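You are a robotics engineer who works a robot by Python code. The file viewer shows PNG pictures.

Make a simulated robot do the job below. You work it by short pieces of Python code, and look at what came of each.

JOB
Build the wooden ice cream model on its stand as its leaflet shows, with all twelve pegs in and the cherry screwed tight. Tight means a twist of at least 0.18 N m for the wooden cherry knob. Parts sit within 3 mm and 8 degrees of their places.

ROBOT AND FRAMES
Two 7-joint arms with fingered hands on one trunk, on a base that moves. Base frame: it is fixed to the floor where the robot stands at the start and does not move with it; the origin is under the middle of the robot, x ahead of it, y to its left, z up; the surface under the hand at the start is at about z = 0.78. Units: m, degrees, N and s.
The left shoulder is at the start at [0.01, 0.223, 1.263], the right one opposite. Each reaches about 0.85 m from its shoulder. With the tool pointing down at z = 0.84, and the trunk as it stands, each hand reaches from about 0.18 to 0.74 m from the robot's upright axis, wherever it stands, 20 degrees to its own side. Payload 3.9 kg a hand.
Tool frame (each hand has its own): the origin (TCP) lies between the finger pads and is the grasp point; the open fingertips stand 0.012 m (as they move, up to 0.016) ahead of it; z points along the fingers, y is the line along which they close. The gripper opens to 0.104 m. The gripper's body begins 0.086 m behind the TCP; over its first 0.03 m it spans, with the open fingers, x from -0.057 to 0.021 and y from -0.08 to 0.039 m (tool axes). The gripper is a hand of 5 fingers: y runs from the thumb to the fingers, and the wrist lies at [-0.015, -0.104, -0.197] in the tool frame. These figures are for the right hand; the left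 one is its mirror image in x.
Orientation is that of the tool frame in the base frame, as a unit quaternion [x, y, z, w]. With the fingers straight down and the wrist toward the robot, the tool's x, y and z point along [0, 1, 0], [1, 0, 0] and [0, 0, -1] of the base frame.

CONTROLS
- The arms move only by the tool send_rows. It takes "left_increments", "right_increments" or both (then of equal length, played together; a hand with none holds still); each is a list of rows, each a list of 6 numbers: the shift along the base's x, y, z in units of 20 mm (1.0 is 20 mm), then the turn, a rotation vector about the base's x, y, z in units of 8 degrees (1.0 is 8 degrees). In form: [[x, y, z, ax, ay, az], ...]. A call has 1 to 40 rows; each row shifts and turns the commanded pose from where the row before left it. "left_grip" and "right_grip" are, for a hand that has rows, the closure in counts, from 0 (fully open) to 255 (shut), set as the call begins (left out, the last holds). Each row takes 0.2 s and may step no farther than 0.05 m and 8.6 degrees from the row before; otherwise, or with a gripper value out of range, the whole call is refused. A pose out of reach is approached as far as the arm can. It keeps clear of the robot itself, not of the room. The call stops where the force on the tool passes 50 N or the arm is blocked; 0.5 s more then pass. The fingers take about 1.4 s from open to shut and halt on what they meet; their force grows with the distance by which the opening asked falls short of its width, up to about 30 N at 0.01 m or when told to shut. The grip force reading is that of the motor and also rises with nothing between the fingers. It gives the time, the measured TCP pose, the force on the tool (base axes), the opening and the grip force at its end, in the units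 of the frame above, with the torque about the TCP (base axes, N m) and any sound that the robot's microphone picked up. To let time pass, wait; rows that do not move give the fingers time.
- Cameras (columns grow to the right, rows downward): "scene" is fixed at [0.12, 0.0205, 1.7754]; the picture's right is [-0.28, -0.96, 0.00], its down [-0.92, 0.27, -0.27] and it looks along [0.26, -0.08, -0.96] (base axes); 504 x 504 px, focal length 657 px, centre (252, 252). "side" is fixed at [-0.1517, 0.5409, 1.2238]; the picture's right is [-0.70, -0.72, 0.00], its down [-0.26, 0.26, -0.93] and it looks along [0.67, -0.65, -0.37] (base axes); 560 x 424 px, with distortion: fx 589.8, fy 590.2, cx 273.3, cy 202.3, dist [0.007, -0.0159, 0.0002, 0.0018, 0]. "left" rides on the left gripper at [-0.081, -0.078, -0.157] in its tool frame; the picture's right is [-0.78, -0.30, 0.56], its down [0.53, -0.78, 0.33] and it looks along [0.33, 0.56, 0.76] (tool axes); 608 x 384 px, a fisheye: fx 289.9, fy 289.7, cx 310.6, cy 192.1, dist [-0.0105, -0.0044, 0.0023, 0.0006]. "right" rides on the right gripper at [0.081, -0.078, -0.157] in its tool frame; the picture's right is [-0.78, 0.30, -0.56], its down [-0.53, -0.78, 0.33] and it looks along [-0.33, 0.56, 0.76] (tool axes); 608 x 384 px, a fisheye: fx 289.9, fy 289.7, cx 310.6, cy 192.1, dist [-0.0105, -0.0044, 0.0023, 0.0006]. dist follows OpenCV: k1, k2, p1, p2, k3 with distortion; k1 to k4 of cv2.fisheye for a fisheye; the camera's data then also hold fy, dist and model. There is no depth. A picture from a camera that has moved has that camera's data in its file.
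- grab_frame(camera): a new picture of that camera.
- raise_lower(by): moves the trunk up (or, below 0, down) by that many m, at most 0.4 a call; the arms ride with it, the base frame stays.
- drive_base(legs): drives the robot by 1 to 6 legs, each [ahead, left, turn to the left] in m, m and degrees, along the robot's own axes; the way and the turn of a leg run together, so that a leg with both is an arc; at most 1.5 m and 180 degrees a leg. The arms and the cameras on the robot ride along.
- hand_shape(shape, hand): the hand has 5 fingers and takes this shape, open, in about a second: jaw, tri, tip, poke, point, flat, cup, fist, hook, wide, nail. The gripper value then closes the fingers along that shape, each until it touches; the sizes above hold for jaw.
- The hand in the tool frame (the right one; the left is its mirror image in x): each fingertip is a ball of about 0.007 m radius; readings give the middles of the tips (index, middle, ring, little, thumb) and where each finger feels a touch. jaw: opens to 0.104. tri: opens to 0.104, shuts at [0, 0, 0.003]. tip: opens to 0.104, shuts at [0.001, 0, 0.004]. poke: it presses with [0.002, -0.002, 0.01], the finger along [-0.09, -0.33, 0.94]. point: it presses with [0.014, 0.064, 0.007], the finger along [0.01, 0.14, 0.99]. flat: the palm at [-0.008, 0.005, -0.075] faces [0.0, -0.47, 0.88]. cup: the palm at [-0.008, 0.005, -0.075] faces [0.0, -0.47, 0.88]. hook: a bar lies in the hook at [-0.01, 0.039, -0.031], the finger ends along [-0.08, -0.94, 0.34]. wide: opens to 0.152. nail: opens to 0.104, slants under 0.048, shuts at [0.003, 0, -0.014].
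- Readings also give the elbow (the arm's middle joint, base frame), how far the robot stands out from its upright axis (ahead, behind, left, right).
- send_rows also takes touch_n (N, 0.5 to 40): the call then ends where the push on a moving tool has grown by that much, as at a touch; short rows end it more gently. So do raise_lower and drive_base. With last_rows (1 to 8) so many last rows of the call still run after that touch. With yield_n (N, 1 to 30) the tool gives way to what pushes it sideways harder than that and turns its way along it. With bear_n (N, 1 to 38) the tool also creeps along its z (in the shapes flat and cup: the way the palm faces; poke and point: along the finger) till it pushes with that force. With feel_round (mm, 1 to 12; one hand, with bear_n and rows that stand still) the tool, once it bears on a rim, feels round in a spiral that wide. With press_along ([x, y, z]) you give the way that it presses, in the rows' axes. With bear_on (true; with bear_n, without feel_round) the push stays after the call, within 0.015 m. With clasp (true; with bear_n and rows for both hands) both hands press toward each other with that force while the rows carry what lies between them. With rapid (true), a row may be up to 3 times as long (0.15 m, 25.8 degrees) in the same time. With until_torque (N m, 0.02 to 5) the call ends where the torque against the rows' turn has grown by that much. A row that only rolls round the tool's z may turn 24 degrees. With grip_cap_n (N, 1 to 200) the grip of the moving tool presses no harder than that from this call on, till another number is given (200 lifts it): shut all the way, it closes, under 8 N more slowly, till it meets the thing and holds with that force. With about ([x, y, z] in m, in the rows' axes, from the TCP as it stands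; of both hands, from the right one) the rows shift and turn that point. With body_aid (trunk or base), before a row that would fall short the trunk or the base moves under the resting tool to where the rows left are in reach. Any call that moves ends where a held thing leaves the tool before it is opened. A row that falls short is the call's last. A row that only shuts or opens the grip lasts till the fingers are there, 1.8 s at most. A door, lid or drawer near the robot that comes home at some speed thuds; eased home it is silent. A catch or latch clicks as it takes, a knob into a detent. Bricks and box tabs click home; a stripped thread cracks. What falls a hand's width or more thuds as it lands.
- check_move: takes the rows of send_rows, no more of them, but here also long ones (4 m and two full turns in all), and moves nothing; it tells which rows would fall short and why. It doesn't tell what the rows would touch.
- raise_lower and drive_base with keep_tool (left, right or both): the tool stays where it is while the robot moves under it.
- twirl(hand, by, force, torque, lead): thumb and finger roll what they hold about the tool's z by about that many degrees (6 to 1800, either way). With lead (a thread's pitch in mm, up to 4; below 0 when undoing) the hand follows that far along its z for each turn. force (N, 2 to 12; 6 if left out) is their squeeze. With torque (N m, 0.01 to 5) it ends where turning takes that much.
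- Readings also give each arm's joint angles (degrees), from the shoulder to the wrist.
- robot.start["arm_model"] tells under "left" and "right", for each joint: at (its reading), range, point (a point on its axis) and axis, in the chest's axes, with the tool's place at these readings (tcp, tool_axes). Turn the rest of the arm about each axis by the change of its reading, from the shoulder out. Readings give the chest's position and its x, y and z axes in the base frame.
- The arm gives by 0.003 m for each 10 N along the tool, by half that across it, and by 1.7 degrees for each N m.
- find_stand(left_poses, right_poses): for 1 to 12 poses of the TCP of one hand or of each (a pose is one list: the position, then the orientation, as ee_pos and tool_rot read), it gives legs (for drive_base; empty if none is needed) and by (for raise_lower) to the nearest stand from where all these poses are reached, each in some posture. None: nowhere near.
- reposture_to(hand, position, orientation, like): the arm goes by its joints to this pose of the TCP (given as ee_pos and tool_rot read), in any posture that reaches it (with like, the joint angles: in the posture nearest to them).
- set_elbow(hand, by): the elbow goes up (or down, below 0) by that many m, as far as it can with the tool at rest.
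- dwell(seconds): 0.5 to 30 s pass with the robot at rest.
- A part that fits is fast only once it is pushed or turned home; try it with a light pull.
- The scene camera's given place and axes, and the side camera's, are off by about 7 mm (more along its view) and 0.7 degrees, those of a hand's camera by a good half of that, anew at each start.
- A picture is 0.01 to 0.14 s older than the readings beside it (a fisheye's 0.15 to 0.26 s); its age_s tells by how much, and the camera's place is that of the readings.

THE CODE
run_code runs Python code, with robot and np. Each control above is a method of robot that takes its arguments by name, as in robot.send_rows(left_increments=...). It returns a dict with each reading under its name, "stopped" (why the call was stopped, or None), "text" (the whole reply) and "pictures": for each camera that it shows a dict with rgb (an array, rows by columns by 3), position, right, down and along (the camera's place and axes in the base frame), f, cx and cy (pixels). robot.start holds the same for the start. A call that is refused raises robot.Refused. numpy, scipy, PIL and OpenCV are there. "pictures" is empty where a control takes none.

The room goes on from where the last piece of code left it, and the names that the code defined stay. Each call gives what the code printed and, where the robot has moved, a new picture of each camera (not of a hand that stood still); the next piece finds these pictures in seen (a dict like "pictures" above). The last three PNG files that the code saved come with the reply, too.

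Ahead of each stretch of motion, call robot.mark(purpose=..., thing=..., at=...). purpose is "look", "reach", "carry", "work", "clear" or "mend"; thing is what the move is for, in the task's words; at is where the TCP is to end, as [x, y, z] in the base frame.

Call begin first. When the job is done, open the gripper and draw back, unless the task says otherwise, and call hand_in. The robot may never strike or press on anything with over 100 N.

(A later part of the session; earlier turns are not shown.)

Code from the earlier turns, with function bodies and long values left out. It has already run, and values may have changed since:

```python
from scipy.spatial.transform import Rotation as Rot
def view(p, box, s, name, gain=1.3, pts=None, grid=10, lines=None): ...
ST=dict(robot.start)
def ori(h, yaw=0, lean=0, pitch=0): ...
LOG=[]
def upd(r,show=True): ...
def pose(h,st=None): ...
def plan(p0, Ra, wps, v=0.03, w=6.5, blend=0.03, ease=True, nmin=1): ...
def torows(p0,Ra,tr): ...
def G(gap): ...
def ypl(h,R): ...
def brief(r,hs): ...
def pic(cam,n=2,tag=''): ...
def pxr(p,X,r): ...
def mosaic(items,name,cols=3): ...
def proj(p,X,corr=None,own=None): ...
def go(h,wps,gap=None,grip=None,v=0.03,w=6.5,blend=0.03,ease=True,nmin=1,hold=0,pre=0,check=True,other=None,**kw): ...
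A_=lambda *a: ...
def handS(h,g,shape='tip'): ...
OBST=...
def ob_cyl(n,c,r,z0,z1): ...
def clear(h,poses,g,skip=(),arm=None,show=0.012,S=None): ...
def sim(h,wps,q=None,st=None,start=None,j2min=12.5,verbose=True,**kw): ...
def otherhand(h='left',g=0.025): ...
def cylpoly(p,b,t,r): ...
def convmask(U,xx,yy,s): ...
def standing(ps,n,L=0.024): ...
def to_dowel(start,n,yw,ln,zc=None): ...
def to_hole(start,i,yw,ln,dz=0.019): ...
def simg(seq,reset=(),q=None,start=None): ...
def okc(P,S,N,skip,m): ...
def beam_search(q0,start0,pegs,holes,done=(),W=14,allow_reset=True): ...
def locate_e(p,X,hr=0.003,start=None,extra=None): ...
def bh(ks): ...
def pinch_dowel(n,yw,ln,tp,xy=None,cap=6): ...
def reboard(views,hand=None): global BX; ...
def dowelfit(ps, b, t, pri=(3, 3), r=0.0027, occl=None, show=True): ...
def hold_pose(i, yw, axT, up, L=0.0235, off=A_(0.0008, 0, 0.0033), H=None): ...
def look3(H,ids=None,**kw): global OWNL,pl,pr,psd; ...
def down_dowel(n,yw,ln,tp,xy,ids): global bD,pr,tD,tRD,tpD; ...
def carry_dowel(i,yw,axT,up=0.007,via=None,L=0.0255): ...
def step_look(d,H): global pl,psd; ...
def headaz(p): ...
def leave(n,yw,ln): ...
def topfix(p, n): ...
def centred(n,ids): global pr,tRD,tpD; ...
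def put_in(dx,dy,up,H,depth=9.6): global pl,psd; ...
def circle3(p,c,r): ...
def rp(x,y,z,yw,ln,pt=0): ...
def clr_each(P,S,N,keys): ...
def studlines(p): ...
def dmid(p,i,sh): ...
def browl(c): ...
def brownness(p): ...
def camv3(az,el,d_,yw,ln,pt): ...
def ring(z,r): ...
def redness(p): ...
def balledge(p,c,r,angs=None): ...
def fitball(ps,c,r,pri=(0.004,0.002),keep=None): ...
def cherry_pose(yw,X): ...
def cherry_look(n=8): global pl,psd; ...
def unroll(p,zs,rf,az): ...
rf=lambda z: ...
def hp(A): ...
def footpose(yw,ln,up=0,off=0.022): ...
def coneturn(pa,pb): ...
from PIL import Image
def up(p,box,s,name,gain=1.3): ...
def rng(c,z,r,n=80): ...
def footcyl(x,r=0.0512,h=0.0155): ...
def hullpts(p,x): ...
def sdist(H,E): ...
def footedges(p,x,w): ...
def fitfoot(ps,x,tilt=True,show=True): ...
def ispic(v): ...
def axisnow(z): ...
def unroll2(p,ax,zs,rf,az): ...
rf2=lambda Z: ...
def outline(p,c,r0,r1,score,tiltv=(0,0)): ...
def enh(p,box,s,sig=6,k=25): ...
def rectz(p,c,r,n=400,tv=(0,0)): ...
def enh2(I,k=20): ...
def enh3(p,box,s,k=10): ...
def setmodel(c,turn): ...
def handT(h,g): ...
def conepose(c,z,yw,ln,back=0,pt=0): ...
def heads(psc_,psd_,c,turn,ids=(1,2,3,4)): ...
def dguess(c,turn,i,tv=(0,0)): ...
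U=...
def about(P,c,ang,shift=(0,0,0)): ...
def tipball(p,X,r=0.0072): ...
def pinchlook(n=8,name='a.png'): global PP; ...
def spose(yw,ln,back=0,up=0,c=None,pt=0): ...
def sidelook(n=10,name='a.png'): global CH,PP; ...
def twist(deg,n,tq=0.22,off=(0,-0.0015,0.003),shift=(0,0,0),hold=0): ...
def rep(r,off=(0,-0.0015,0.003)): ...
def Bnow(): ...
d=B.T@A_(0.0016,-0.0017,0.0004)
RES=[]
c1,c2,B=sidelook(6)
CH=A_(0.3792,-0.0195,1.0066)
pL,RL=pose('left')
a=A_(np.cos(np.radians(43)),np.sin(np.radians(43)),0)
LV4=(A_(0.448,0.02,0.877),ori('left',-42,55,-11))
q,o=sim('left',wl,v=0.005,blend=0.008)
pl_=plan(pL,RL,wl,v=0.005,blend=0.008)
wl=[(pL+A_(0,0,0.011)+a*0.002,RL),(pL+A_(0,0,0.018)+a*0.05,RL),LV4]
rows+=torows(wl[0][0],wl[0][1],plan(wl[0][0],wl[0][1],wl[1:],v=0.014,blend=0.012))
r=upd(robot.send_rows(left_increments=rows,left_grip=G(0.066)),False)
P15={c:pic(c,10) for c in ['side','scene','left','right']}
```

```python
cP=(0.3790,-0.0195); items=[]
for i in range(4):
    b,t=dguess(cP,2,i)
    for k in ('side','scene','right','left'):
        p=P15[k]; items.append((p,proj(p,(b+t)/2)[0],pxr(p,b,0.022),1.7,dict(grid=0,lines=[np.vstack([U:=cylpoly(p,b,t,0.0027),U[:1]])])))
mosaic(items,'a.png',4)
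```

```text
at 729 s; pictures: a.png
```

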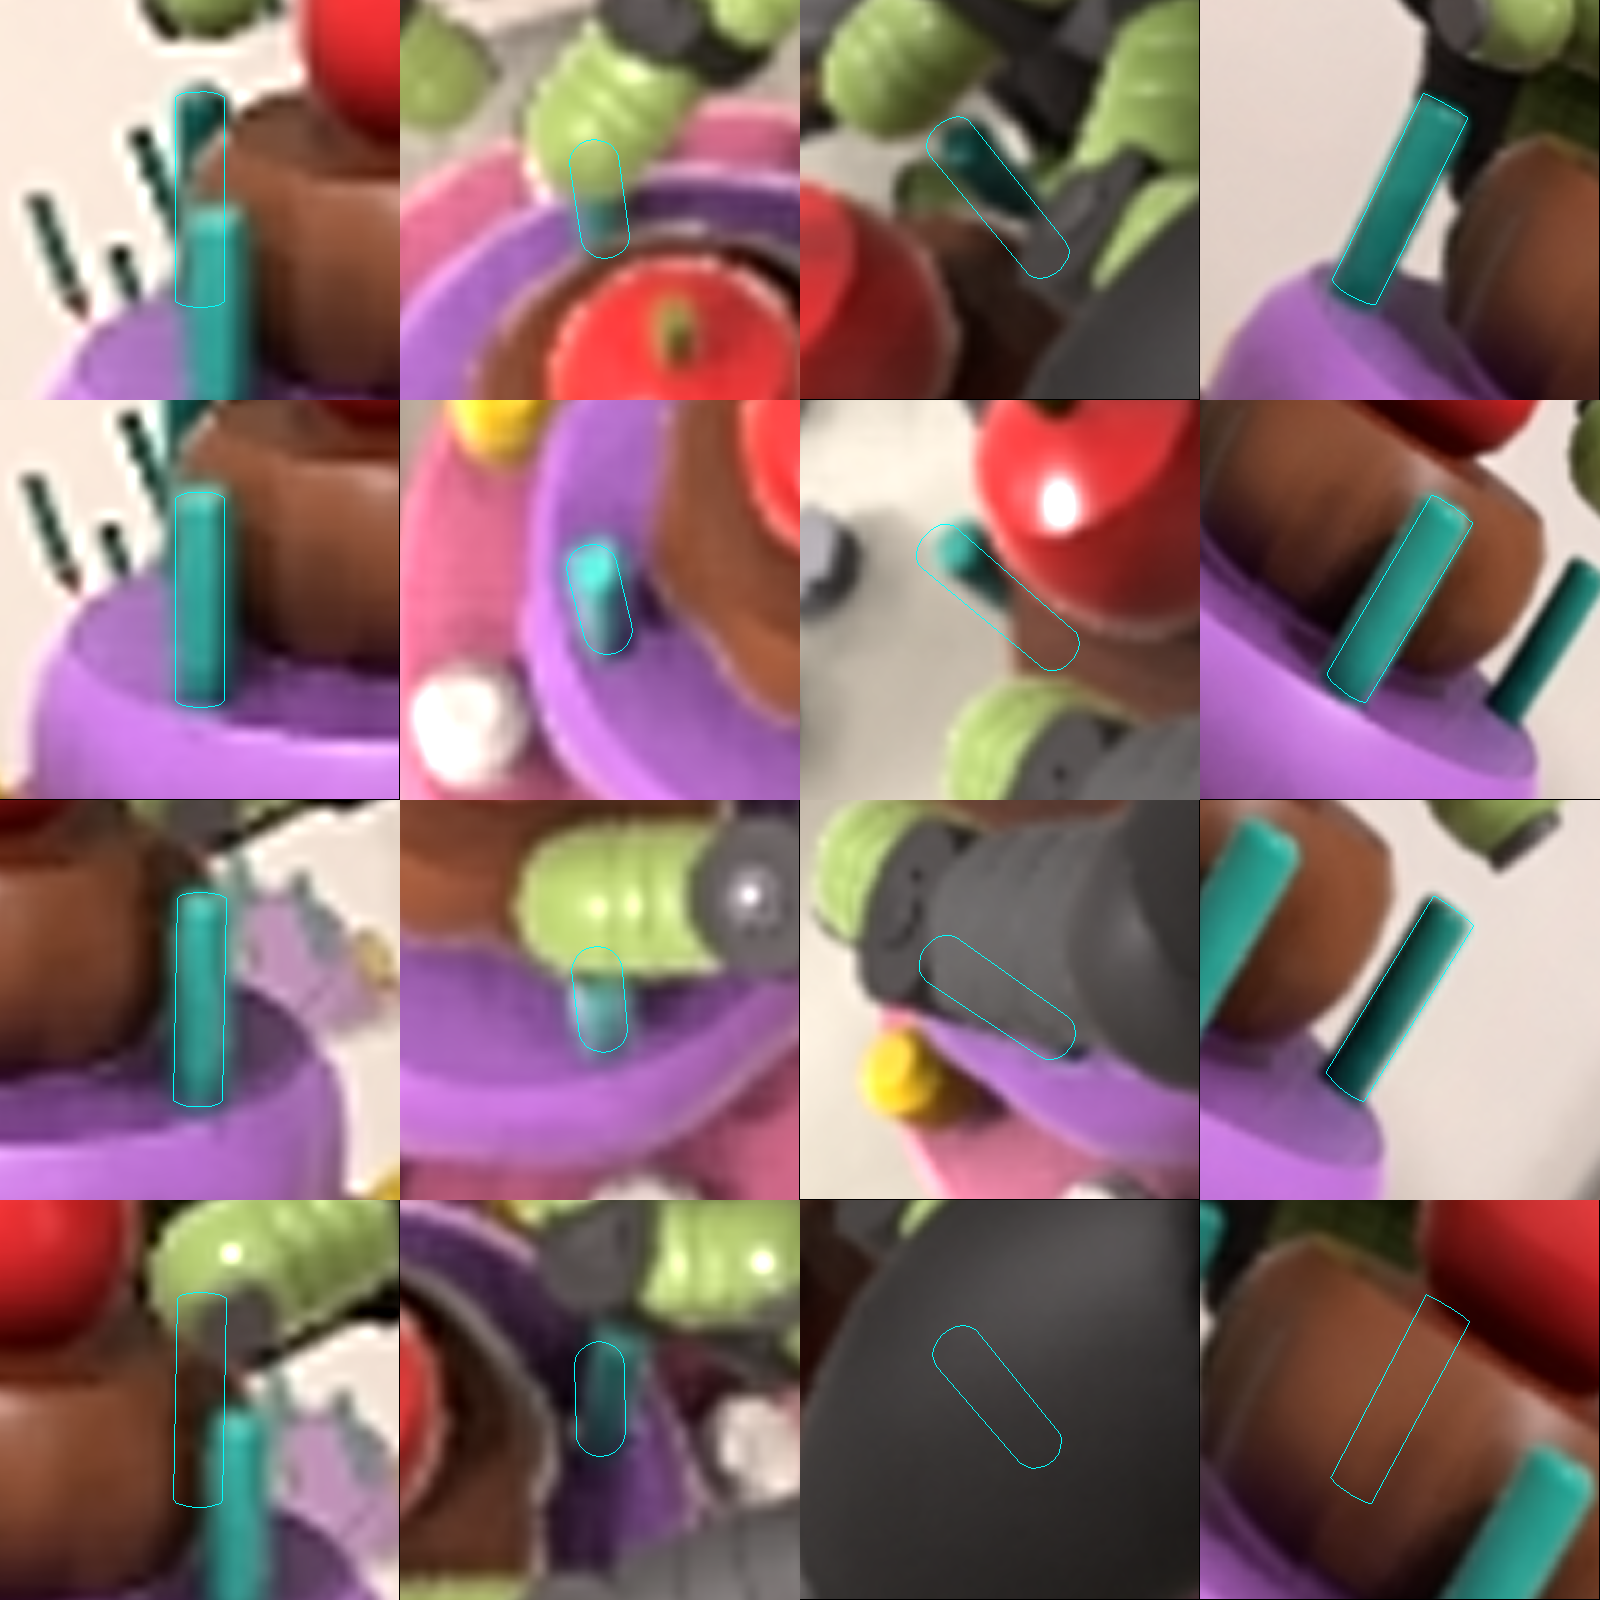

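```python
for i,ks in ((0,('left','right')),(1,('side','scene','left')),(2,('side','left'))):
    b,t=dguess(cP,2,i); dowelfit([P15[k] for k in ks],b,t,pri=(1.5,1.5),show=False)
b3,t3=dguess(cP,2,3); t3g=t3+A_(0.0016,-0.0027,-0.0003)
pR,RR=pose('right'); otherhand('left',0.066)
ob_cyl('d3',t3g[:2],0.0035,0.9692,0.9928)
wr=[(pR+A_(0.002,-0.036,0.002),RR),spose(22,62,0.026,0.004,c=A_(t3g[0],t3g[1],0.995))]
q,o=sim('right',wr,v=0.005,blend=0.01); clear('right',plan(pR,RR,wr,v=0.005,blend=0.01),0.044,arm=o,show=0.012); print(wr[-1][0])
```

```text
foot [ 0.4107 -0.0226  0.9681] top [ 0.4107 -0.0194  0.9927] len 24.8 tilt xy [0.1 7.5]
foot [0.378  0.0119 0.9688] top [0.3784 0.0124 0.9923] len 23.5 tilt xy [1.  1.2]
foot [ 0.3472 -0.0206  0.9693] top [ 0.3471 -0.0209  0.9922] len 22.9 tilt xy [-0.3 -0.7]
sim end q [ 16.  33.   6.  88.  96. -86.   3.] elbow [ 0.072 -0.246  1.007] | min elbow edge y -0.319 at x 0.07 min wrist y -0.288 limit margin [ 66  48 134  33  68  29 149]
   clear: [('brown', 4.7, 'ttip', 0), ('d0', 7.2, 'itip', 0), ('d3', 7.3, 'curled', 0), ('d2', 7.3, 'ttip', 0), ('cherry', 7.5, 'ttip', 0), ('wall', 9.5, 'wrist', 14)]
[ 0.3924 -0.0807  1.0004]
at 729 s; pictures: none, as the robot has not moved
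```

```python
cT=A_(t3g[0],t3g[1],0.989)
for yw in (-5,5,15):
  for ln in (30,45,60):
    P=spose(yw,ln,0.024,0,c=cT); q,o=sim('right',[wr[0],P],v=0.005,verbose=False)
    print(yw,ln,np.round(q),'edge %.3f'%min(x[2] for x in o),'wrist %.3f'%min(x[1][5][1] for x in o),end=' '); clear('right',[P,spose(yw,ln,0.004,0,c=cT)],0.0,skip=('d3',),arm=[o[-1]],show=0.02)
```

```text
-5 30 [  4.  38.   3. 125.  51. -76.  38.] edge -0.341 wrist -0.233    clear: [('brown', 3.9, 'ttip', 1), ('purple', 11.8, 'ttip', 1), ('cherry', 17.9, 'ttip', 1)]
-5 45 [ -2.  33.  11. 119.  64. -68.  31.] edge -0.322 wrist -0.240    clear: [('brown', 3.9, 'ttip', 1), ('purple', 11.8, 'ttip', 1), ('cherry', 17.9, 'ttip', 1)]
-5 60 [ -4.  28.  16. 112.  78. -65.  22.] edge -0.296 wrist -0.250    clear: [('brown', 3.9, 'ttip', 1), ('purple', 11.8, 'ttip', 1), ('cherry', 17.9, 'ttip', 1)]
5 30 [  7.  40.   2. 119.  61. -76.  26.] edge -0.349 wrist -0.236    clear: [('brown', 5.0, 'ttip', 1), ('purple', 11.8, 'ttip', 1), ('wall', 18.4, 'arm', 0), ('cherry', 19.0, 'ttip', 1)]
5 45 [  4.  36.   9. 112.  74. -72.  20.] edge -0.332 wrist -0.247    clear: [('brown', 5.0, 'itip', 1), ('purple', 11.8, 'ttip', 1), ('cherry', 19.0, 'ttip', 1)]
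5 60 [  2.  31.  13. 104.  86. -72.  14.] edge -0.310 wrist -0.267    clear: [('brown', 4.9, 'itip', 1), ('purple', 11.8, 'ttip', 1), ('cherry', 19.0, 'itip', 1)]
15 30 [ 12.  40.  -0. 112.  69. -78.  15.] edge -0.351 wrist -0.242    clear: [('brown', 3.9, 'itip', 1), ('purple', 11.8, 'ttip', 1), ('wall', 16.0, 'arm', 0), ('cherry', 18.1, 'itip', 1)]
15 45 [ 10.  37.   5. 104.  81. -78.  10.] edge -0.336 wrist -0.254    clear: [('brown', 3.8, 'itip', 1), ('purple', 11.8, 'ttip', 1), ('cherry', 17.9, 'itip', 1)]
15 60 [ 10.  32.   9.  95.  92. -79.   7.] edge -0.317 wrist -0.279    clear: [('brown', 3.7, 'itip', 1), ('purple', 11.8, 'ttip', 1), ('cherry', 17.8, 'itip', 1), ('wall', 18.2, 'wrist', 0)]
at 729 s; pictures: none, as the robot has not moved
```

```python
Pb=spose(1,64,0.016,0.0,c=A_(t3g[0]+0.008,t3g[1],1.004))
wr=[(pR+A_(0.001,-0.028,0.002),RR),Pb]
q,o=sim('right',wr,v=0.005,blend=0.01); clear('right',plan(pR,RR,wr,v=0.005,blend=0.01),0.044,arm=o,show=0.012); print(Pb[0])
for g in (0.03,0.015,0): clear('right',[Pb],g)
robot.mark(purpose='mend',thing='green dowel that leans',at=[float(v) for v in Pb[0]])
r=go('right',wr,v=0.012,blend=0.01,nmin=6)
P16={c:pic(c,12) for c in ['side','scene','left','right']}
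items=[]
for i in (3,0):
    b,t=dguess(cP,2,i)
    for k in ('side','scene','right','left'):
        p=P16[k]; items.append((p,proj(p,(b+t)/2)[0],pxr(p,b,0.022),1.7,dict(grid=0,lines=[np.vstack([U:=cylpoly(p,b,t,0.0027),U[:1]])])))
mosaic(items,'a.png',4)
```

```text
sim end q [  1.  29.  14. 106.  85. -69.  19.] elbow [ 0.004 -0.226  0.979] | min elbow edge y -0.299 at x 0.00 min wrist y -0.258 limit margin [ 66  48 133  33  78  46 149]
   clear: [('brown', 4.8, 'ttip', 0), ('d0', 7.2, 'itip', 0), ('d3', 7.2, 'curled', 0), ('d2', 7.3, 'ttip', 0), ('cherry', 7.5, 'ttip', 0)]
[ 0.39   -0.0729  1.0053]
   clear: ('d3', 13)
   clear: [('d3', 9.9, 'ttip', 0)]
   clear: [('d3', 8.9, 'ttip', 0)]
t 730.9 right [ 0.3875 -0.0714  1.0055] yaw/lean/pitch [ 0.76 63.94  0.  ] F [-0.7, 1.0, -0.3] T [-0.03, -0.02, -0.03] gap 0.0438 gf 0.0 
   q [0.9, 28.8, 14.1, 107.0, 85.2, -68.5, 19.4] elbow [-0.0015, -0.2261, 0.9841] stopped None
   > right joints allow a turn about the tool's z of: [170.0, -160.0]
   > stops so far: 1
at 731 s; pictures: scene, right, side, a.png
```

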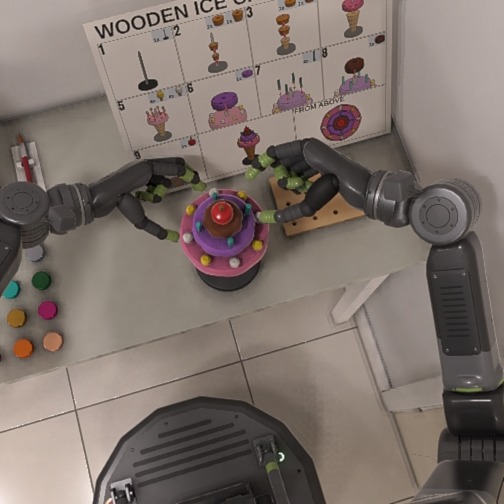

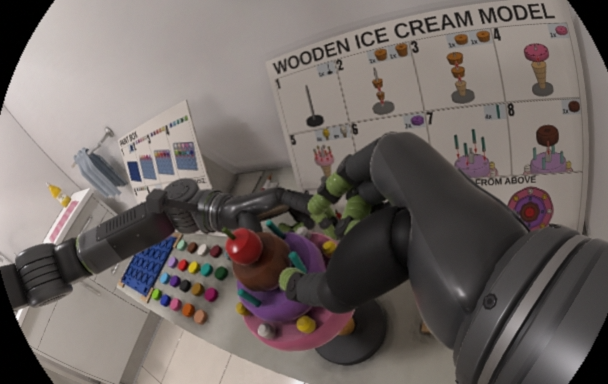

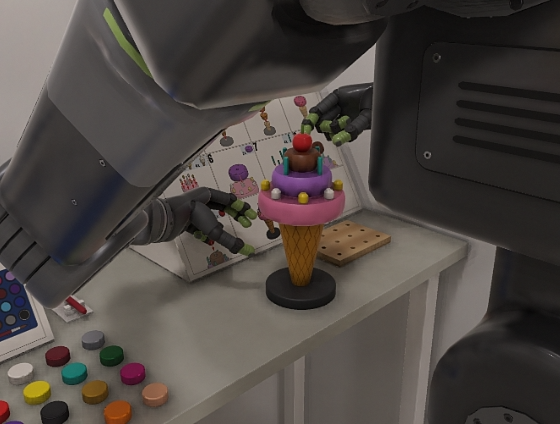

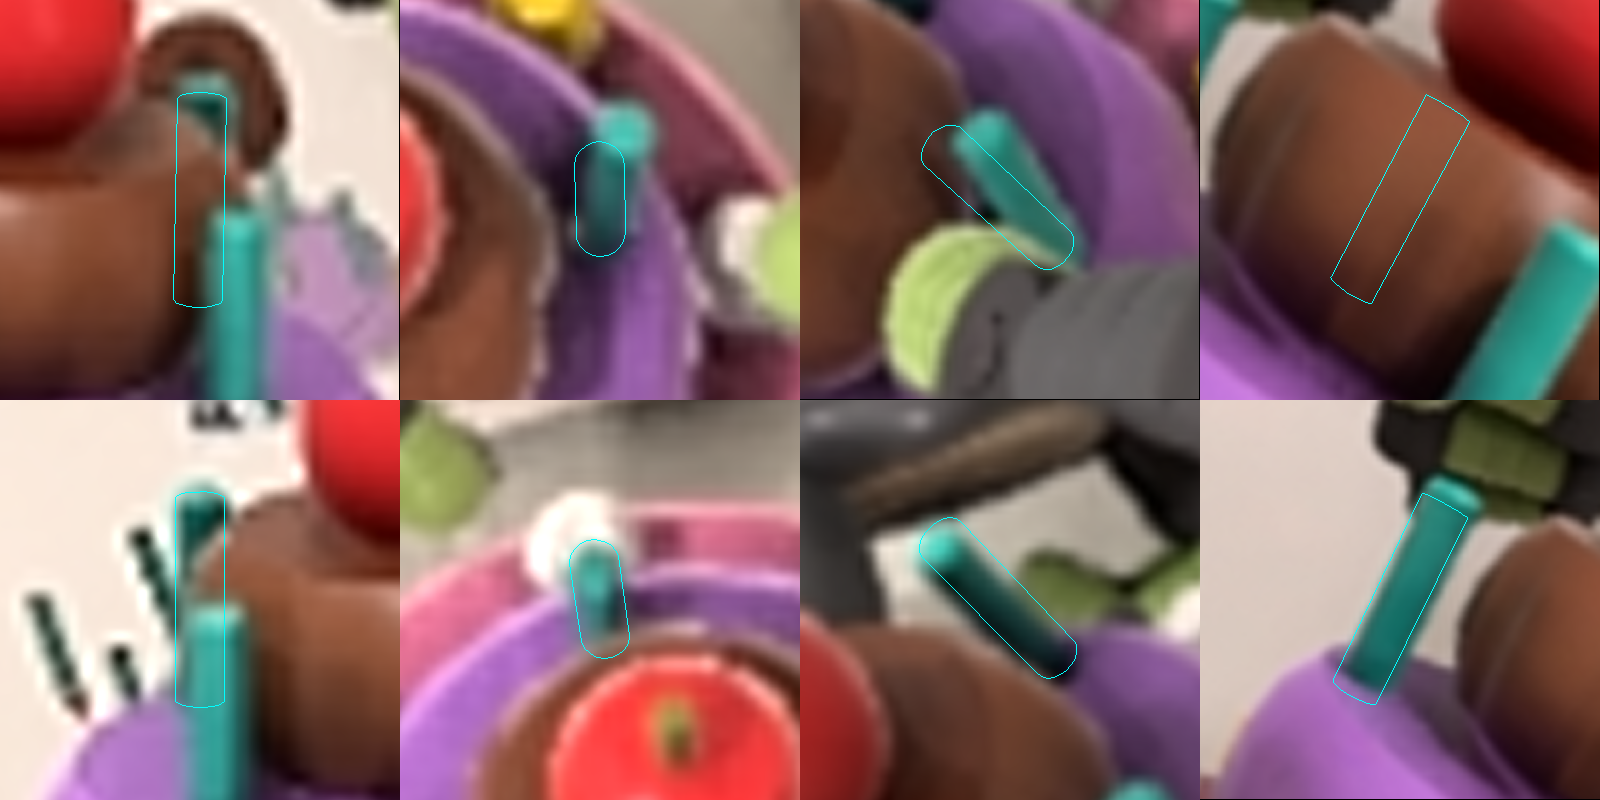

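```python
b0,t0=dowelfit([P16['scene'],P16['right'],P16['left']],*dguess(cP,2,0),pri=(1.5,1.5),show=False)
bb,tt=dowelfit([P16['scene'],P16['right']],b3+A_(0.0005,-0.0006,0),t3+A_(0.003,-0.0037,-0.0002),pri=(1.0,1.5))
print(b3,t3)
for L in LOG:
    if 345<L['t']<400 and 'right_ee_pos' in L: print(L['t'],L['right_ee_pos'],np.round(ypl('right',Rot.from_quat(L['right_tool_rot']).as_matrix())),L['right_finger_gap'],L['right_grasp_force'],np.array(L['right_fingertips'])[[0,4]].tolist())
```

```text
foot [ 0.4103 -0.0184  0.9715] top [ 0.4105 -0.0178  0.9954] len 23.9 tilt xy [0.5 1.4]
foot [ 0.3807 -0.0521  0.9701] top [ 0.3827 -0.0544  0.9918] len 21.9 tilt xy [ 5.3 -6. ]
[ 0.3801 -0.0515  0.9695] [ 0.3801 -0.0515  0.9925]
345.7 [0.3709, -0.0529, 1.0054] [ 8. 21.  0.] 0.0062 3.8 [[0.0023, 0.0079, 0.004], [0.0001, -0.009, 0.0026]]
346.5 [0.3729, -0.0541, 1.0006] [ 8. 21.  0.] 0.0043 2.6 [[0.001, 0.0082, 0.0046], [0.0002, -0.0087, 0.0027]]
347.1 [0.37, -0.0547, 0.9976] [ 8. 21.  0.] 0.0043 2.9 [[0.001, 0.0082, 0.0046], [0.0002, -0.0087, 0.0027]]
350.2 [0.3691, -0.0548, 0.9882] [ 8. 21.  0.] 0.0043 2.5 [[0.001, 0.0082, 0.0046], [0.001, -0.0094, 0.0033]]
351.6 [0.3689, -0.0547, 0.988] [ 8. 21.  0.] 0.02 0.1 [[0.0009, 0.0178, 0.0042], [-0.0002, -0.0178, 0.0036]]
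354.9 [0.4722, -0.1361, 0.8354] [14. 14.  0.] 0.0203 0.1 [[0.0009, 0.0178, 0.0042], [-0.0002, -0.0178, 0.0036]]
356.4 [0.4699, -0.1376, 0.8119] [14. 14.  0.] 0.0203 0.1 [[0.0009, 0.0178, 0.0042], [-0.0002, -0.0178, 0.0036]]
357.9 [0.47, -0.1379, 0.8119] [14. 14.  0.] 0.0038 3.6 [[0.0011, 0.008, 0.0045], [0.0001, -0.0091, 0.003]]
361.5 [0.4036, -0.0179, 1.0042] [46. 14. -1.] 0.0045 3.6 [[0.0011, 0.0081, 0.0045], [0.0001, -0.0091, 0.003]]
362.4 [0.401, -0.0191, 0.9994] [46. 14. -1.] 0.0045 3.6 [[0.0011, 0.0081, 0.0045], [0.0001, -0.0091, 0.003]]
365.6 [0.4019, -0.0187, 0.9868] [46. 14. -1.] 0.0053 4.0 [[0.0022, 0.0057, 0.0033], [0.0012, -0.0061, 0.0009]]
367.4 [0.4017, -0.0185, 0.987] [46. 14. -1.] 0.0203 0.0 [[-0.0002, 0.0171, 0.0036], [0.0003, -0.017, 0.0031]]
368.7 [0.3958, -0.0129, 0.9883] [46. 14. -1.] 0.0143 0.0 [[-0.0001, 0.0101, 0.0027], [-0.0004, -0.0136, 0.0024]]
370.0 [0.396, -0.0129, 0.9883] [46. 14. -1.] 0.0047 2.7 [[0.002, 0.0052, 0.0027], [-0.0005, -0.0069, 0.0024]]
371.3 [0.396, -0.0129, 0.9882] [46. 14. -1.] 0.0139 0.0 [[0.0012, 0.0139, 0.0035], [-0.0001, -0.0152, 0.0027]]
372.4 [0.4141, -0.0266, 0.9894] [46. 14. -1.] 0.0139 0.0 [[0.0012, 0.0139, 0.0035], [-0.0001, -0.0152, 0.0027]]
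373.5 [0.4142, -0.0264, 0.9893] [46. 14. -1.] 0.0056 3.1 [[0.0017, 0.005, 0.0029], [-0.0001, -0.0081, 0.0012]]
375.4 [0.4096, -0.0206, 0.9884] [46. 14. -1.] 0.0033 0.0 [[0.0008, 0.0079, 0.0037], [-0.0002, -0.0085, 0.0038]]
376.4 [0.4066, -0.021, 0.9873] [46. 14. -1.] 0.0033 0.0 [[0.0008, 0.0079, 0.0037], [-0.0002, -0.0085, 0.0038]]
377.5 [0.4044, -0.0179, 0.9878] [46. 14. -1.] 0.0033 0.1 [[0.0008, 0.0079, 0.0037], [-0.0002, -0.0085, 0.0038]]
381.6 [0.4354, -0.2388, 0.8352] [-40.  14.  -0.] 0.0198 0.1 [[0.0004, 0.0168, 0.0038], [-0.0004, -0.0178, 0.0026]]
383.1 [0.4336, -0.2392, 0.8123] [-40.  14.   0.] 0.0198 0.1 [[0.0004, 0.0168, 0.0038], [-0.0004, -0.0178, 0.0026]]
384.4 [0.4336, -0.2392, 0.8124] [-40.  14.   0.] 0.0053 3.3 [[0.0015, 0.0063, 0.0043], [-0.0005, -0.0112, 0.0037]]
389.0 [0.3667, 0.0095, 1.006] [22. 14. -1.] 0.0066 3.0 [[0.0015, 0.0063, 0.0043], [-0.0004, -0.0102, 0.0017]]
389.9 [0.3661, 0.0105, 0.9979] [22. 14. -1.] 0.0066 3.8 [[0.0015, 0.0063, 0.0043], [-0.0004, -0.0102, 0.0017]]
392.3 [0.3649, 0.0117, 0.9865] [22. 14. -1.] 0.0067 3.2 [[0.0015, 0.0063, 0.0043], [-0.0004, -0.0102, 0.0017]]
393.8 [0.3653, 0.0119, 0.9865] [22. 14. -1.] 0.0179 0.0 [[0.0007, 0.0162, 0.0035], [-0.0003, -0.0177, 0.0023]]
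398.2 [0.4686, -0.2394, 0.8336] [-42.   6.   0.] 0.018 0.1 [[0.0007, 0.0162, 0.0035], [-0.0003, -0.0177, 0.0023]]
399.1 [0.4686, -0.2396, 0.8341] [-42.   6.   0.] 0.018 0.0 [[0.0007, 0.0162, 0.0035], [-0.0003, -0.0177, 0.0023]]
at 731 s; pictures: a.png
```

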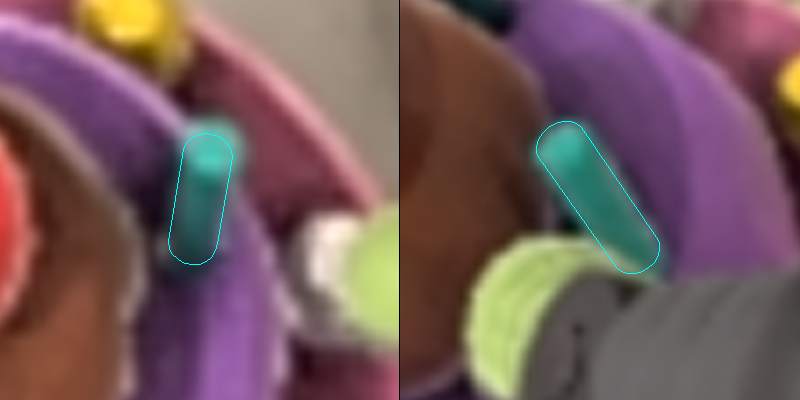

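```python
ob_cyl('d3',(0.3830,-0.0548),0.003,0.9692,0.9925)
W1=spose(4,63,0,0,c=A_(0.3840,-0.0675,0.9888)); pR,RR=pose('right')
q,o=sim('right',[W1],v=0.003); clear('right',plan(pR,RR,[W1],v=0.003),0.002,arm=o,show=0.02); clear('right',[spose(4,63,0,0,c=A_(0.3802,-0.0575,0.9888))],0.002,skip=('d3',),show=0.02)
robot.mark(purpose='mend',thing='green dowel that leans',at=[float(v) for v in W1[0]])
r=go('right',[W1],gap=0.002,nmin=5,pre=1,hold=1,grip_cap_n=6); print(r['right_fingertips'])
def dlook(n=12):
    global PD
    PD={c:pic(c,n) for c in ['scene','right','side']}; pR,RR=pose('right'); W=np.array(ST['right_fingertips'])[[0,4]]@RR.T+pR; ims=[]
    for k in ('scene','right'):
        p=PD[k]; cc=A_(0.382,-0.056,0.988); c=proj(p,cc)[0]; rr=pxr(p,cc,0.028); U=cylpoly(p,b3,t3,0.0027)
        ims.append(view(p,(c[0]-rr,c[1]-rr,c[0]+rr,c[1]+rr),350/rr,None,1.7,grid=10,lines=[circle3(p,w,0.0072) for w in W]+[np.vstack([U,U[:1]])]))
    im=Image.new('RGB',(1400,700)); im.paste(ims[0],(0,0)); im.paste(ims[1],(700,0)); im.save('a.png'); print('tips',W,W.mean(0))
dlook()
```

```text
sim end q [  1.  29.  13. 104.  87. -70.  15.] elbow [ 0.004 -0.228  0.98 ] | min elbow edge y -0.301 at x 0.00 min wrist y -0.260 limit margin [ 67  52 133  37  77  45 153]
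   clear: [('d3', 4.0, 'ttip', 4), ('purple', 12.7, 'ttip', 6), ('brown', 14.2, 'ttip', 6)]
   clear: [('brown', 4.1, 'itip', 0), ('purple', 11.6, 'ttip', 0), ('cherry', 18.3, 'itip', 0)]
t 734.2 right [ 0.3857 -0.0714  0.9915] yaw/lean/pitch [ 3.98 63.4   0.12] F [0.8, -0.2, -0.8] T [0.02, 0.01, 0.01] gap 0.0028 gf 0.1 
   q [1.5, 29.0, 13.0, 103.8, 87.4, -70.2, 14.7] elbow [0.0037, -0.2273, 0.9787] stopped None
   > right joints allow a turn about the tool's z of: [180.0, -150.0]
   > stops so far: 1
[[0.0011, 0.0079, 0.0041], [-0.0081, -0.0017, -0.0463], [-0.0246, -0.0074, -0.0563], [-0.037, -0.0084, -0.0621], [0.001, -0.0088, 0.0033]]
tips [[ 0.3933 -0.0667  0.9906]
 [ 0.3767 -0.0686  0.9909]] [ 0.385  -0.0677  0.9908]
at 734 s; pictures: scene, right, side, a.png
```

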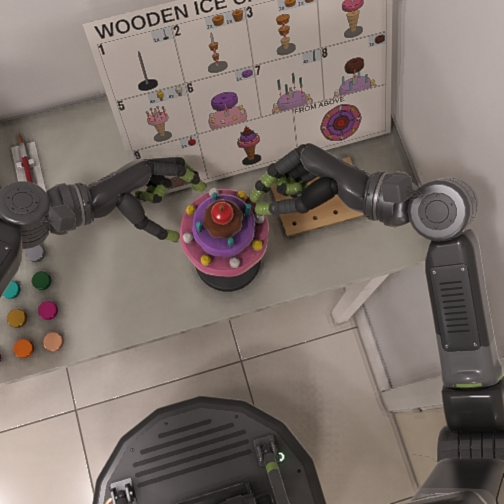

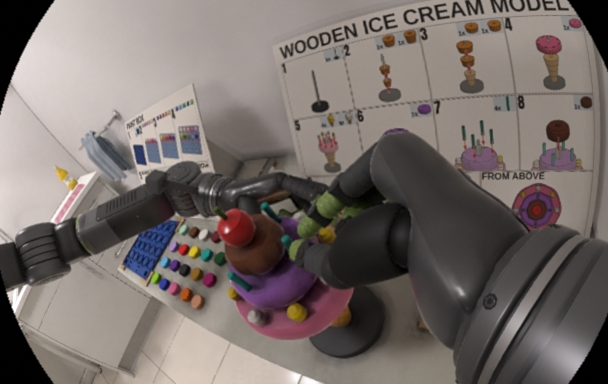

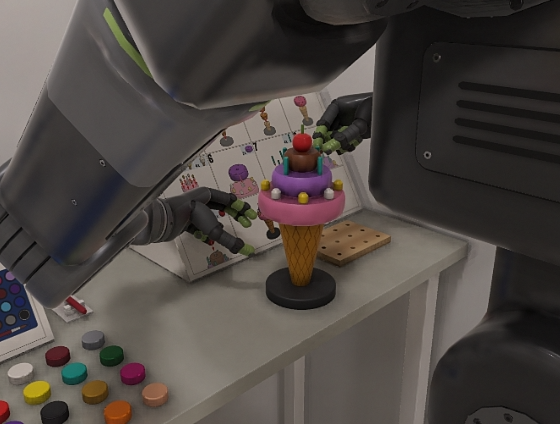

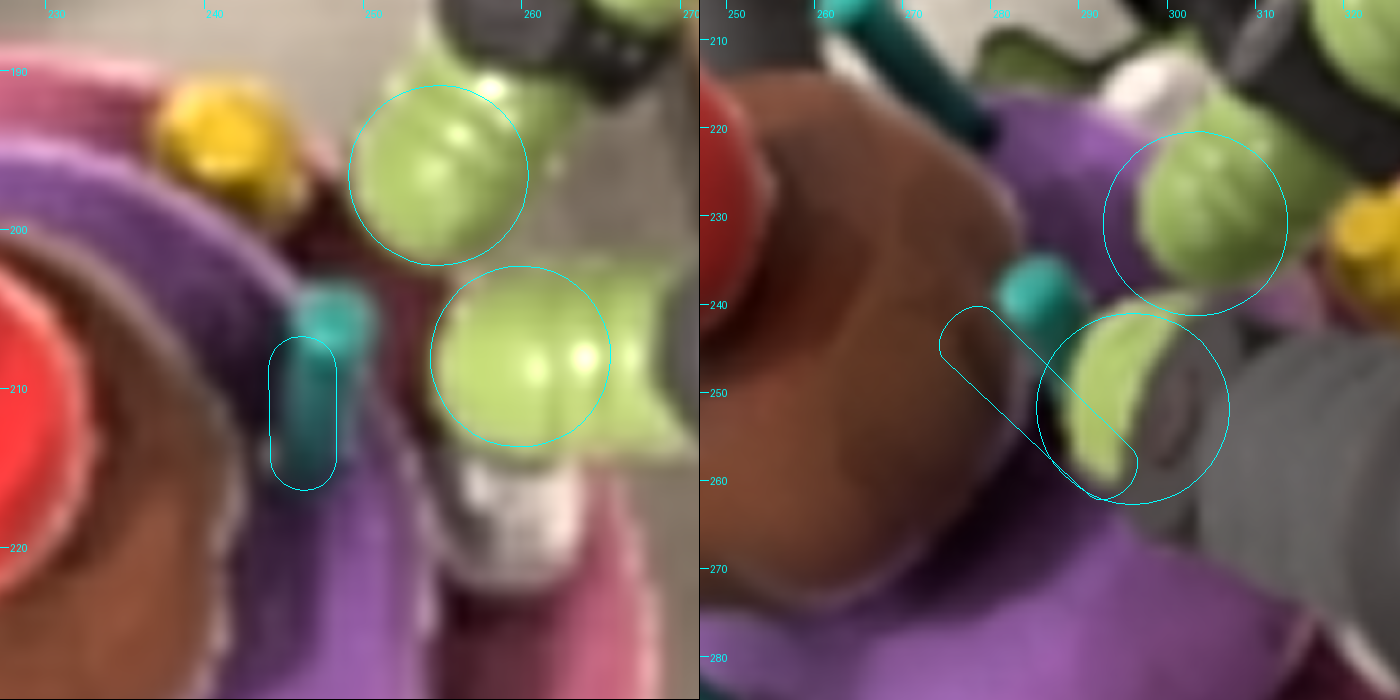

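```python
pR,RR=pose('right'); wr=[(pR+A_(-0.002,0.0075,-0.002),RR),(pR+A_(-0.005,0.0115,-0.002),RR)]
robot.mark(purpose='mend',thing='green dowel that leans: push it upright',at=[float(v) for v in wr[-1][0]])
r=go('right',wr,nmin=9,blend=0.002,hold=1)
dlook()
```

```text
t 736.3 right [ 0.3796 -0.0612  0.9884] yaw/lean/pitch [ 4.05 63.45  0.07] F [-0.2, 0.4, -0.1] T [0.0, 0.02, 0.0] gap 0.0028 gf 0.0 
   q [0.3, 28.1, 12.3, 105.7, 86.2, -69.3, 15.4] elbow [-0.0031, -0.2216, 0.9779] stopped None
   > right joints allow a turn about the tool's z of: [190.0, -160.0]
   > stops so far: 1
tips [[ 0.3872 -0.0565  0.9875]
 [ 0.3706 -0.0584  0.9878]] [ 0.3789 -0.0575  0.9877]
at 736 s; pictures: scene, right, side, a.png
```

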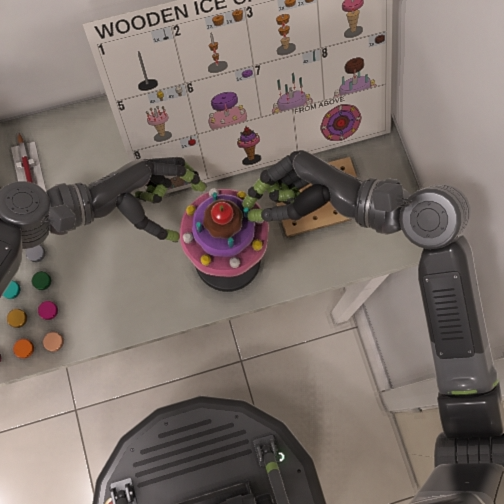

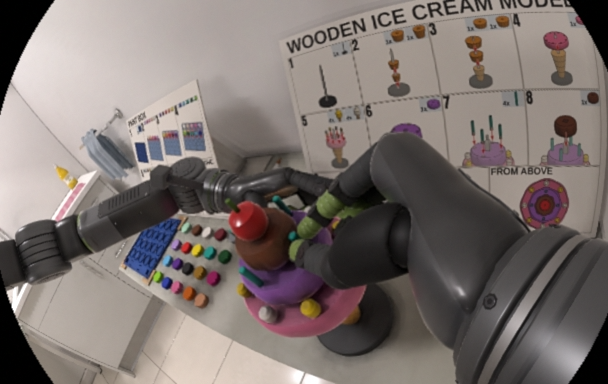

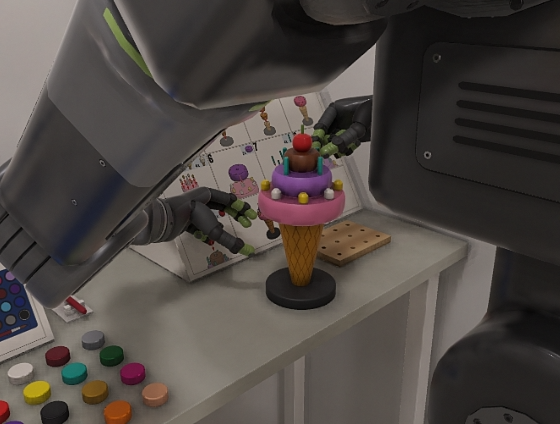

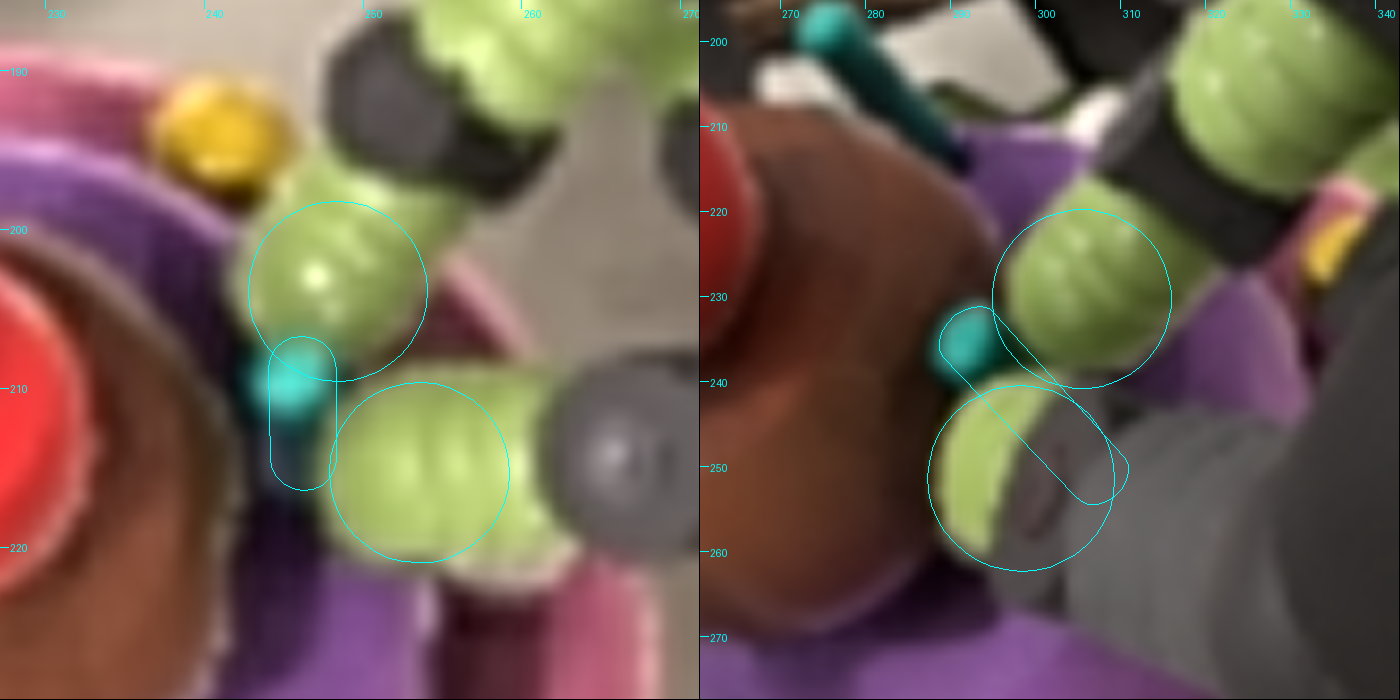

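```python
ob_cyl('d3',(0.3799,-0.0512),0.003,0.9692,0.9925)
pR,RR=pose('right')
wr1=[(pR+A_(0.001,-0.012,0.001),RR),rp(0.385,-0.095,1.012,-14,54)]
q,o=sim('right',wr1,v=0.004,blend=0.006); clear('right',plan(pR,RR,wr1,v=0.004,blend=0.006)[2:],0.003,arm=o[2:],show=0.02)
for g in (0.03,0.06,0.104): clear('right',wr1[-1:],g,show=0.025)
for P in (rp(0.37,-0.17,1.05,-42,30),rp(0.39,-0.17,1.06,-42,25),rp(0.37,-0.16,1.08,-35,35)):
    q2,o2=sim('right',[P],q=q,start=wr1[-1],v=0.008); clear('right',plan(*wr1[-1],[P],v=0.008),0.104,arm=o2,show=0.03); clear('right',[P],0.104,arm=o2[-1:],show=0.08)
pL,RL=pose('left')
for P in ((A_(0.42,0.13,0.96),ori('left',-20,40,0)),(A_(0.41,0.14,0.99),ori('left',-15,35,0))):
    q3,o3=sim('left',[P],v=0.008); clear('left',plan(pL,RL,[P],v=0.008),0.104,arm=o3,S=handT('left',0.104),show=0.03); clear('left',[P],0.104,arm=o3[-1:],S=handT('left',0.104),show=0.08)
```

```text
sim end q [ -5.  30.  17. 121.  65. -64.  37.] elbow [-0.029 -0.233  0.982] | min elbow edge y -0.307 at x -0.02 min wrist y -0.261 limit margin [ 61  51 130  23  77  45 135]
   clear: [('d3', 7.5, 'itip', 0), ('purple', 12.3, 'itip', 0), ('brown', 14.2, 'itip', 0)]
   clear: ('d3', 33)
   clear: ('d3', 37)
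   clear: ('brown', 46)
sim end q [  3.  39.  13. 137.  31. -93.  69.] elbow [ 0.01  -0.274  1.013] | min elbow edge y -0.348 at x 0.01 min wrist y -0.232 limit margin [ 60  53 129   7 101  22 103]
   clear: [('wall', 19.1, 'arm', 12)]
   clear: [('wall', 19.1, 'arm', 0)]
sim end q [ 13.  42.   4. 132.  30. -99.  70.] elbow [ 0.051 -0.285  1.032] | min elbow edge y -0.360 at x 0.05 min wrist y -0.231 limit margin [ 61  53 130  11 101  16 102]
   clear: [('wall', 7.8, 'arm', 12)]
   clear: [('wall', 7.8, 'arm', 0)]
sim end q [  3.  41.  18. 136.  43. -89.  66.] elbow [ 0.01  -0.287  1.024] | min elbow edge y -0.361 at x 0.01 min wrist y -0.232 limit margin [ 61  53 128   8 100  26 106]
   clear: [('wall', 6.2, 'arm', 13)]
   clear: [('wall', 6.2, 'arm', 0)]
sim end q [ 107.   16. -147.  101.  129.   17.   34.] elbow [0.287 0.463 1.34 ] | min elbow edge y 0.327 at x 0.23 min wrist y 0.235 limit margin [ 63  28   0  41  33  69 135]
   clear: [('hand', -106.3, 'wrist', 0), ('leaflet', 22.9, 'curled', 0)]
   clear: [('hand', -14.7, 'palm', 0)]
sim end q [ 119.    8. -156.  110.  146.   24.   31.] elbow [0.272 0.418 1.408] | min elbow edge y 0.328 at x 0.23 min wrist y 0.235 limit margin [ 51  29  -9  34  18  69 135]
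   clear: [('hand', -105.9, 'wrist', 0), ('leaflet', 23.3, 'curled', 0)]
   clear: [('hand', -18.4, 'curled', 0)]
at 736 s; pictures: none, as the robot has not moved
```

```python
OBST.pop('hand',None)
def dmodel(h,P,g,S=None):
    S,N=handS(h,g) if S is None else S; X=S[:,:3]@P[1].T+P[0]; return round(min(float((OBST[k](X)-S[:,3]).min()) for k in OBST if k in('foot','cone','pink','purple','brown','cherry','stem') or k[:3]=='peg' or k[:1]=='d')*1e3)
for P in (rp(0.37,-0.13,1.07,-30,55),rp(0.39,-0.14,1.06,-35,60),rp(0.40,-0.13,1.09,-35,60),rp(0.40,-0.15,1.03,-45,55),rp(0.41,-0.11,1.11,-35,60)):
    q2,o2=sim('right',[P],q=q,start=wr1[-1],v=0.008); clear('right',plan(*wr1[-1],[P],v=0.008),0.104,arm=o2,show=0.03); print('   to model',dmodel('right',P,0.104))
for P in ((A_(0.43,0.13,0.92),ori('left',-45,55,-8)),(A_(0.42,0.14,0.93),ori('left',-48,55,-5)),(A_(0.40,0.15,0.93),ori('left',-50,55,0))):
    q3,o3=sim('left',[P],v=0.008); clear('left',plan(pL,RL,[P],v=0.008),0.104,arm=o3,S=handT('left',0.104),show=0.04); print('   to model',dmodel('left',P,0.104,handT('left',0.104)))
```

```text
sim end q [ -8.  29.  26. 134.  53. -70.  57.] elbow [-0.041 -0.229  0.981] | min elbow edge y -0.307 at x -0.03 min wrist y -0.233 limit margin [ 58  52 121  10 100  45 115]
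   clear: ('brown', 47)
   to model 90
sim end q [ -7.  23.  25. 131.  49. -65.  56.] elbow [-0.041 -0.203  0.967] | min elbow edge y -0.305 at x -0.03 min wrist y -0.233 limit margin [ 59  46 122  13 100  50 116]
   clear: ('brown', 47)
   to model 80
sim end q [ -2.  26.  23. 132.  47. -70.  62.] elbow [-0.012 -0.214  0.972] | min elbow edge y -0.306 at x -0.03 min wrist y -0.233 limit margin [ 61  49 124  12 100  45 110]
   clear: ('brown', 46)
   to model 87
sim end q [ -7.  18.  21. 132.  31. -67.  62.] elbow [-0.039 -0.172  0.954] | min elbow edge y -0.304 at x -0.03 min wrist y -0.232 limit margin [ 58  41 126  12 101  48 110]
   clear: ('brown', 46)
   to model 58
sim end q [  4.  26.  19. 134.  43. -74.  67.] elbow [ 0.016 -0.214  0.974] | min elbow edge y -0.306 at x -0.03 min wrist y -0.232 limit margin [ 61  49 128  10 100  41 105]
   clear: ('brown', 46)
   to model 86
sim end q [ 53.  24. -71.  64. 131. -50. -28.] elbow [0.225 0.498 1.083] | min elbow edge y 0.322 at x 0.23 min wrist y 0.236 limit margin [116  28  76  39  32  65 133]
   clear: [('leaflet', 21.4, 'curled', 0), ('pink', 35.4, 'index', 4)]
   to model 65
sim end q [ 55.  26. -73.  66. 131. -54. -25.] elbow [0.23  0.506 1.095] | min elbow edge y 0.322 at x 0.23 min wrist y 0.236 limit margin [115  28  74  39  32  61 134]
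   clear: [('leaflet', 21.6, 'curled', 0), ('pink', 32.2, 'index', 5)]
   to model 64
sim end q [ 57.  28. -76.  70. 129. -55. -19.] elbow [0.23  0.518 1.106] | min elbow edge y 0.323 at x 0.23 min wrist y 0.236 limit margin [113  28  71  40  32  60 134]
   clear: [('leaflet', 21.9, 'curled', 0), ('pink', 27.1, 'index', 7)]
   to model 61
at 736 s; pictures: none, as the robot has not moved
```

```python
robot.mark(purpose='clear',thing='green dowel',at=[float(v) for v in wr1[-1][0]])
r=go('right',wr1,v=0.009,blend=0.006,nmin=7)
P17={c:pic(c,12) for c in ['side','scene','left','right']}
items=[]
for i in range(4):
    b,t=dguess(cP,2,i)
    for k in ('side','scene','right','left'):
        p=P17[k]; items.append((p,proj(p,(b+t)/2)[0],pxr(p,b,0.022),1.7,dict(grid=0,lines=[np.vstack([U:=cylpoly(p,b,t,0.0027),U[:1]])])))
mosaic(items,'a.png',4)
for i,ks in ((0,('scene','left')),(1,('side','scene','left')),(2,('side','scene','left')),(3,('scene','right'))):
    dowelfit([P17[k] for k in ks],*dguess(cP,2,i),pri=(1.5,1.5),show=False)
```

```text
t 738.3 right [ 0.3863 -0.0927  1.0125] yaw/lean/pitch [-13.91  53.96   0.06] F [0.7, 0.7, -0.4] T [0.02, -0.03, -0.03] gap 0.0028 gf 0.1 
   q [-5.0, 30.1, 16.5, 120.8, 64.7, -64.3, 37.2] elbow [-0.0266, -0.2298, 0.9828] stopped None
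   > right joints allow a turn about the tool's z of: [130.0, -200.0]
   > stops so far: 1
foot [ 0.4105 -0.0176  0.9715] top [ 0.4106 -0.0182  0.9945] len 23.0 tilt xy [ 0.2 -1.4]
foot [0.3777 0.012  0.9712] top [0.378  0.0125 0.9947] len 23.5 tilt xy [0.9 1.2]
foot [ 0.347  -0.0204  0.9715] top [ 0.3467 -0.0212  0.9946] len 23.1 tilt xy [-0.6 -2. ]
foot [ 0.3784 -0.0507  0.9683] top [ 0.3793 -0.0503  0.9915] len 23.2 tilt xy [2.2 0.9]
at 738 s; pictures: scene, right, side, a.png
```

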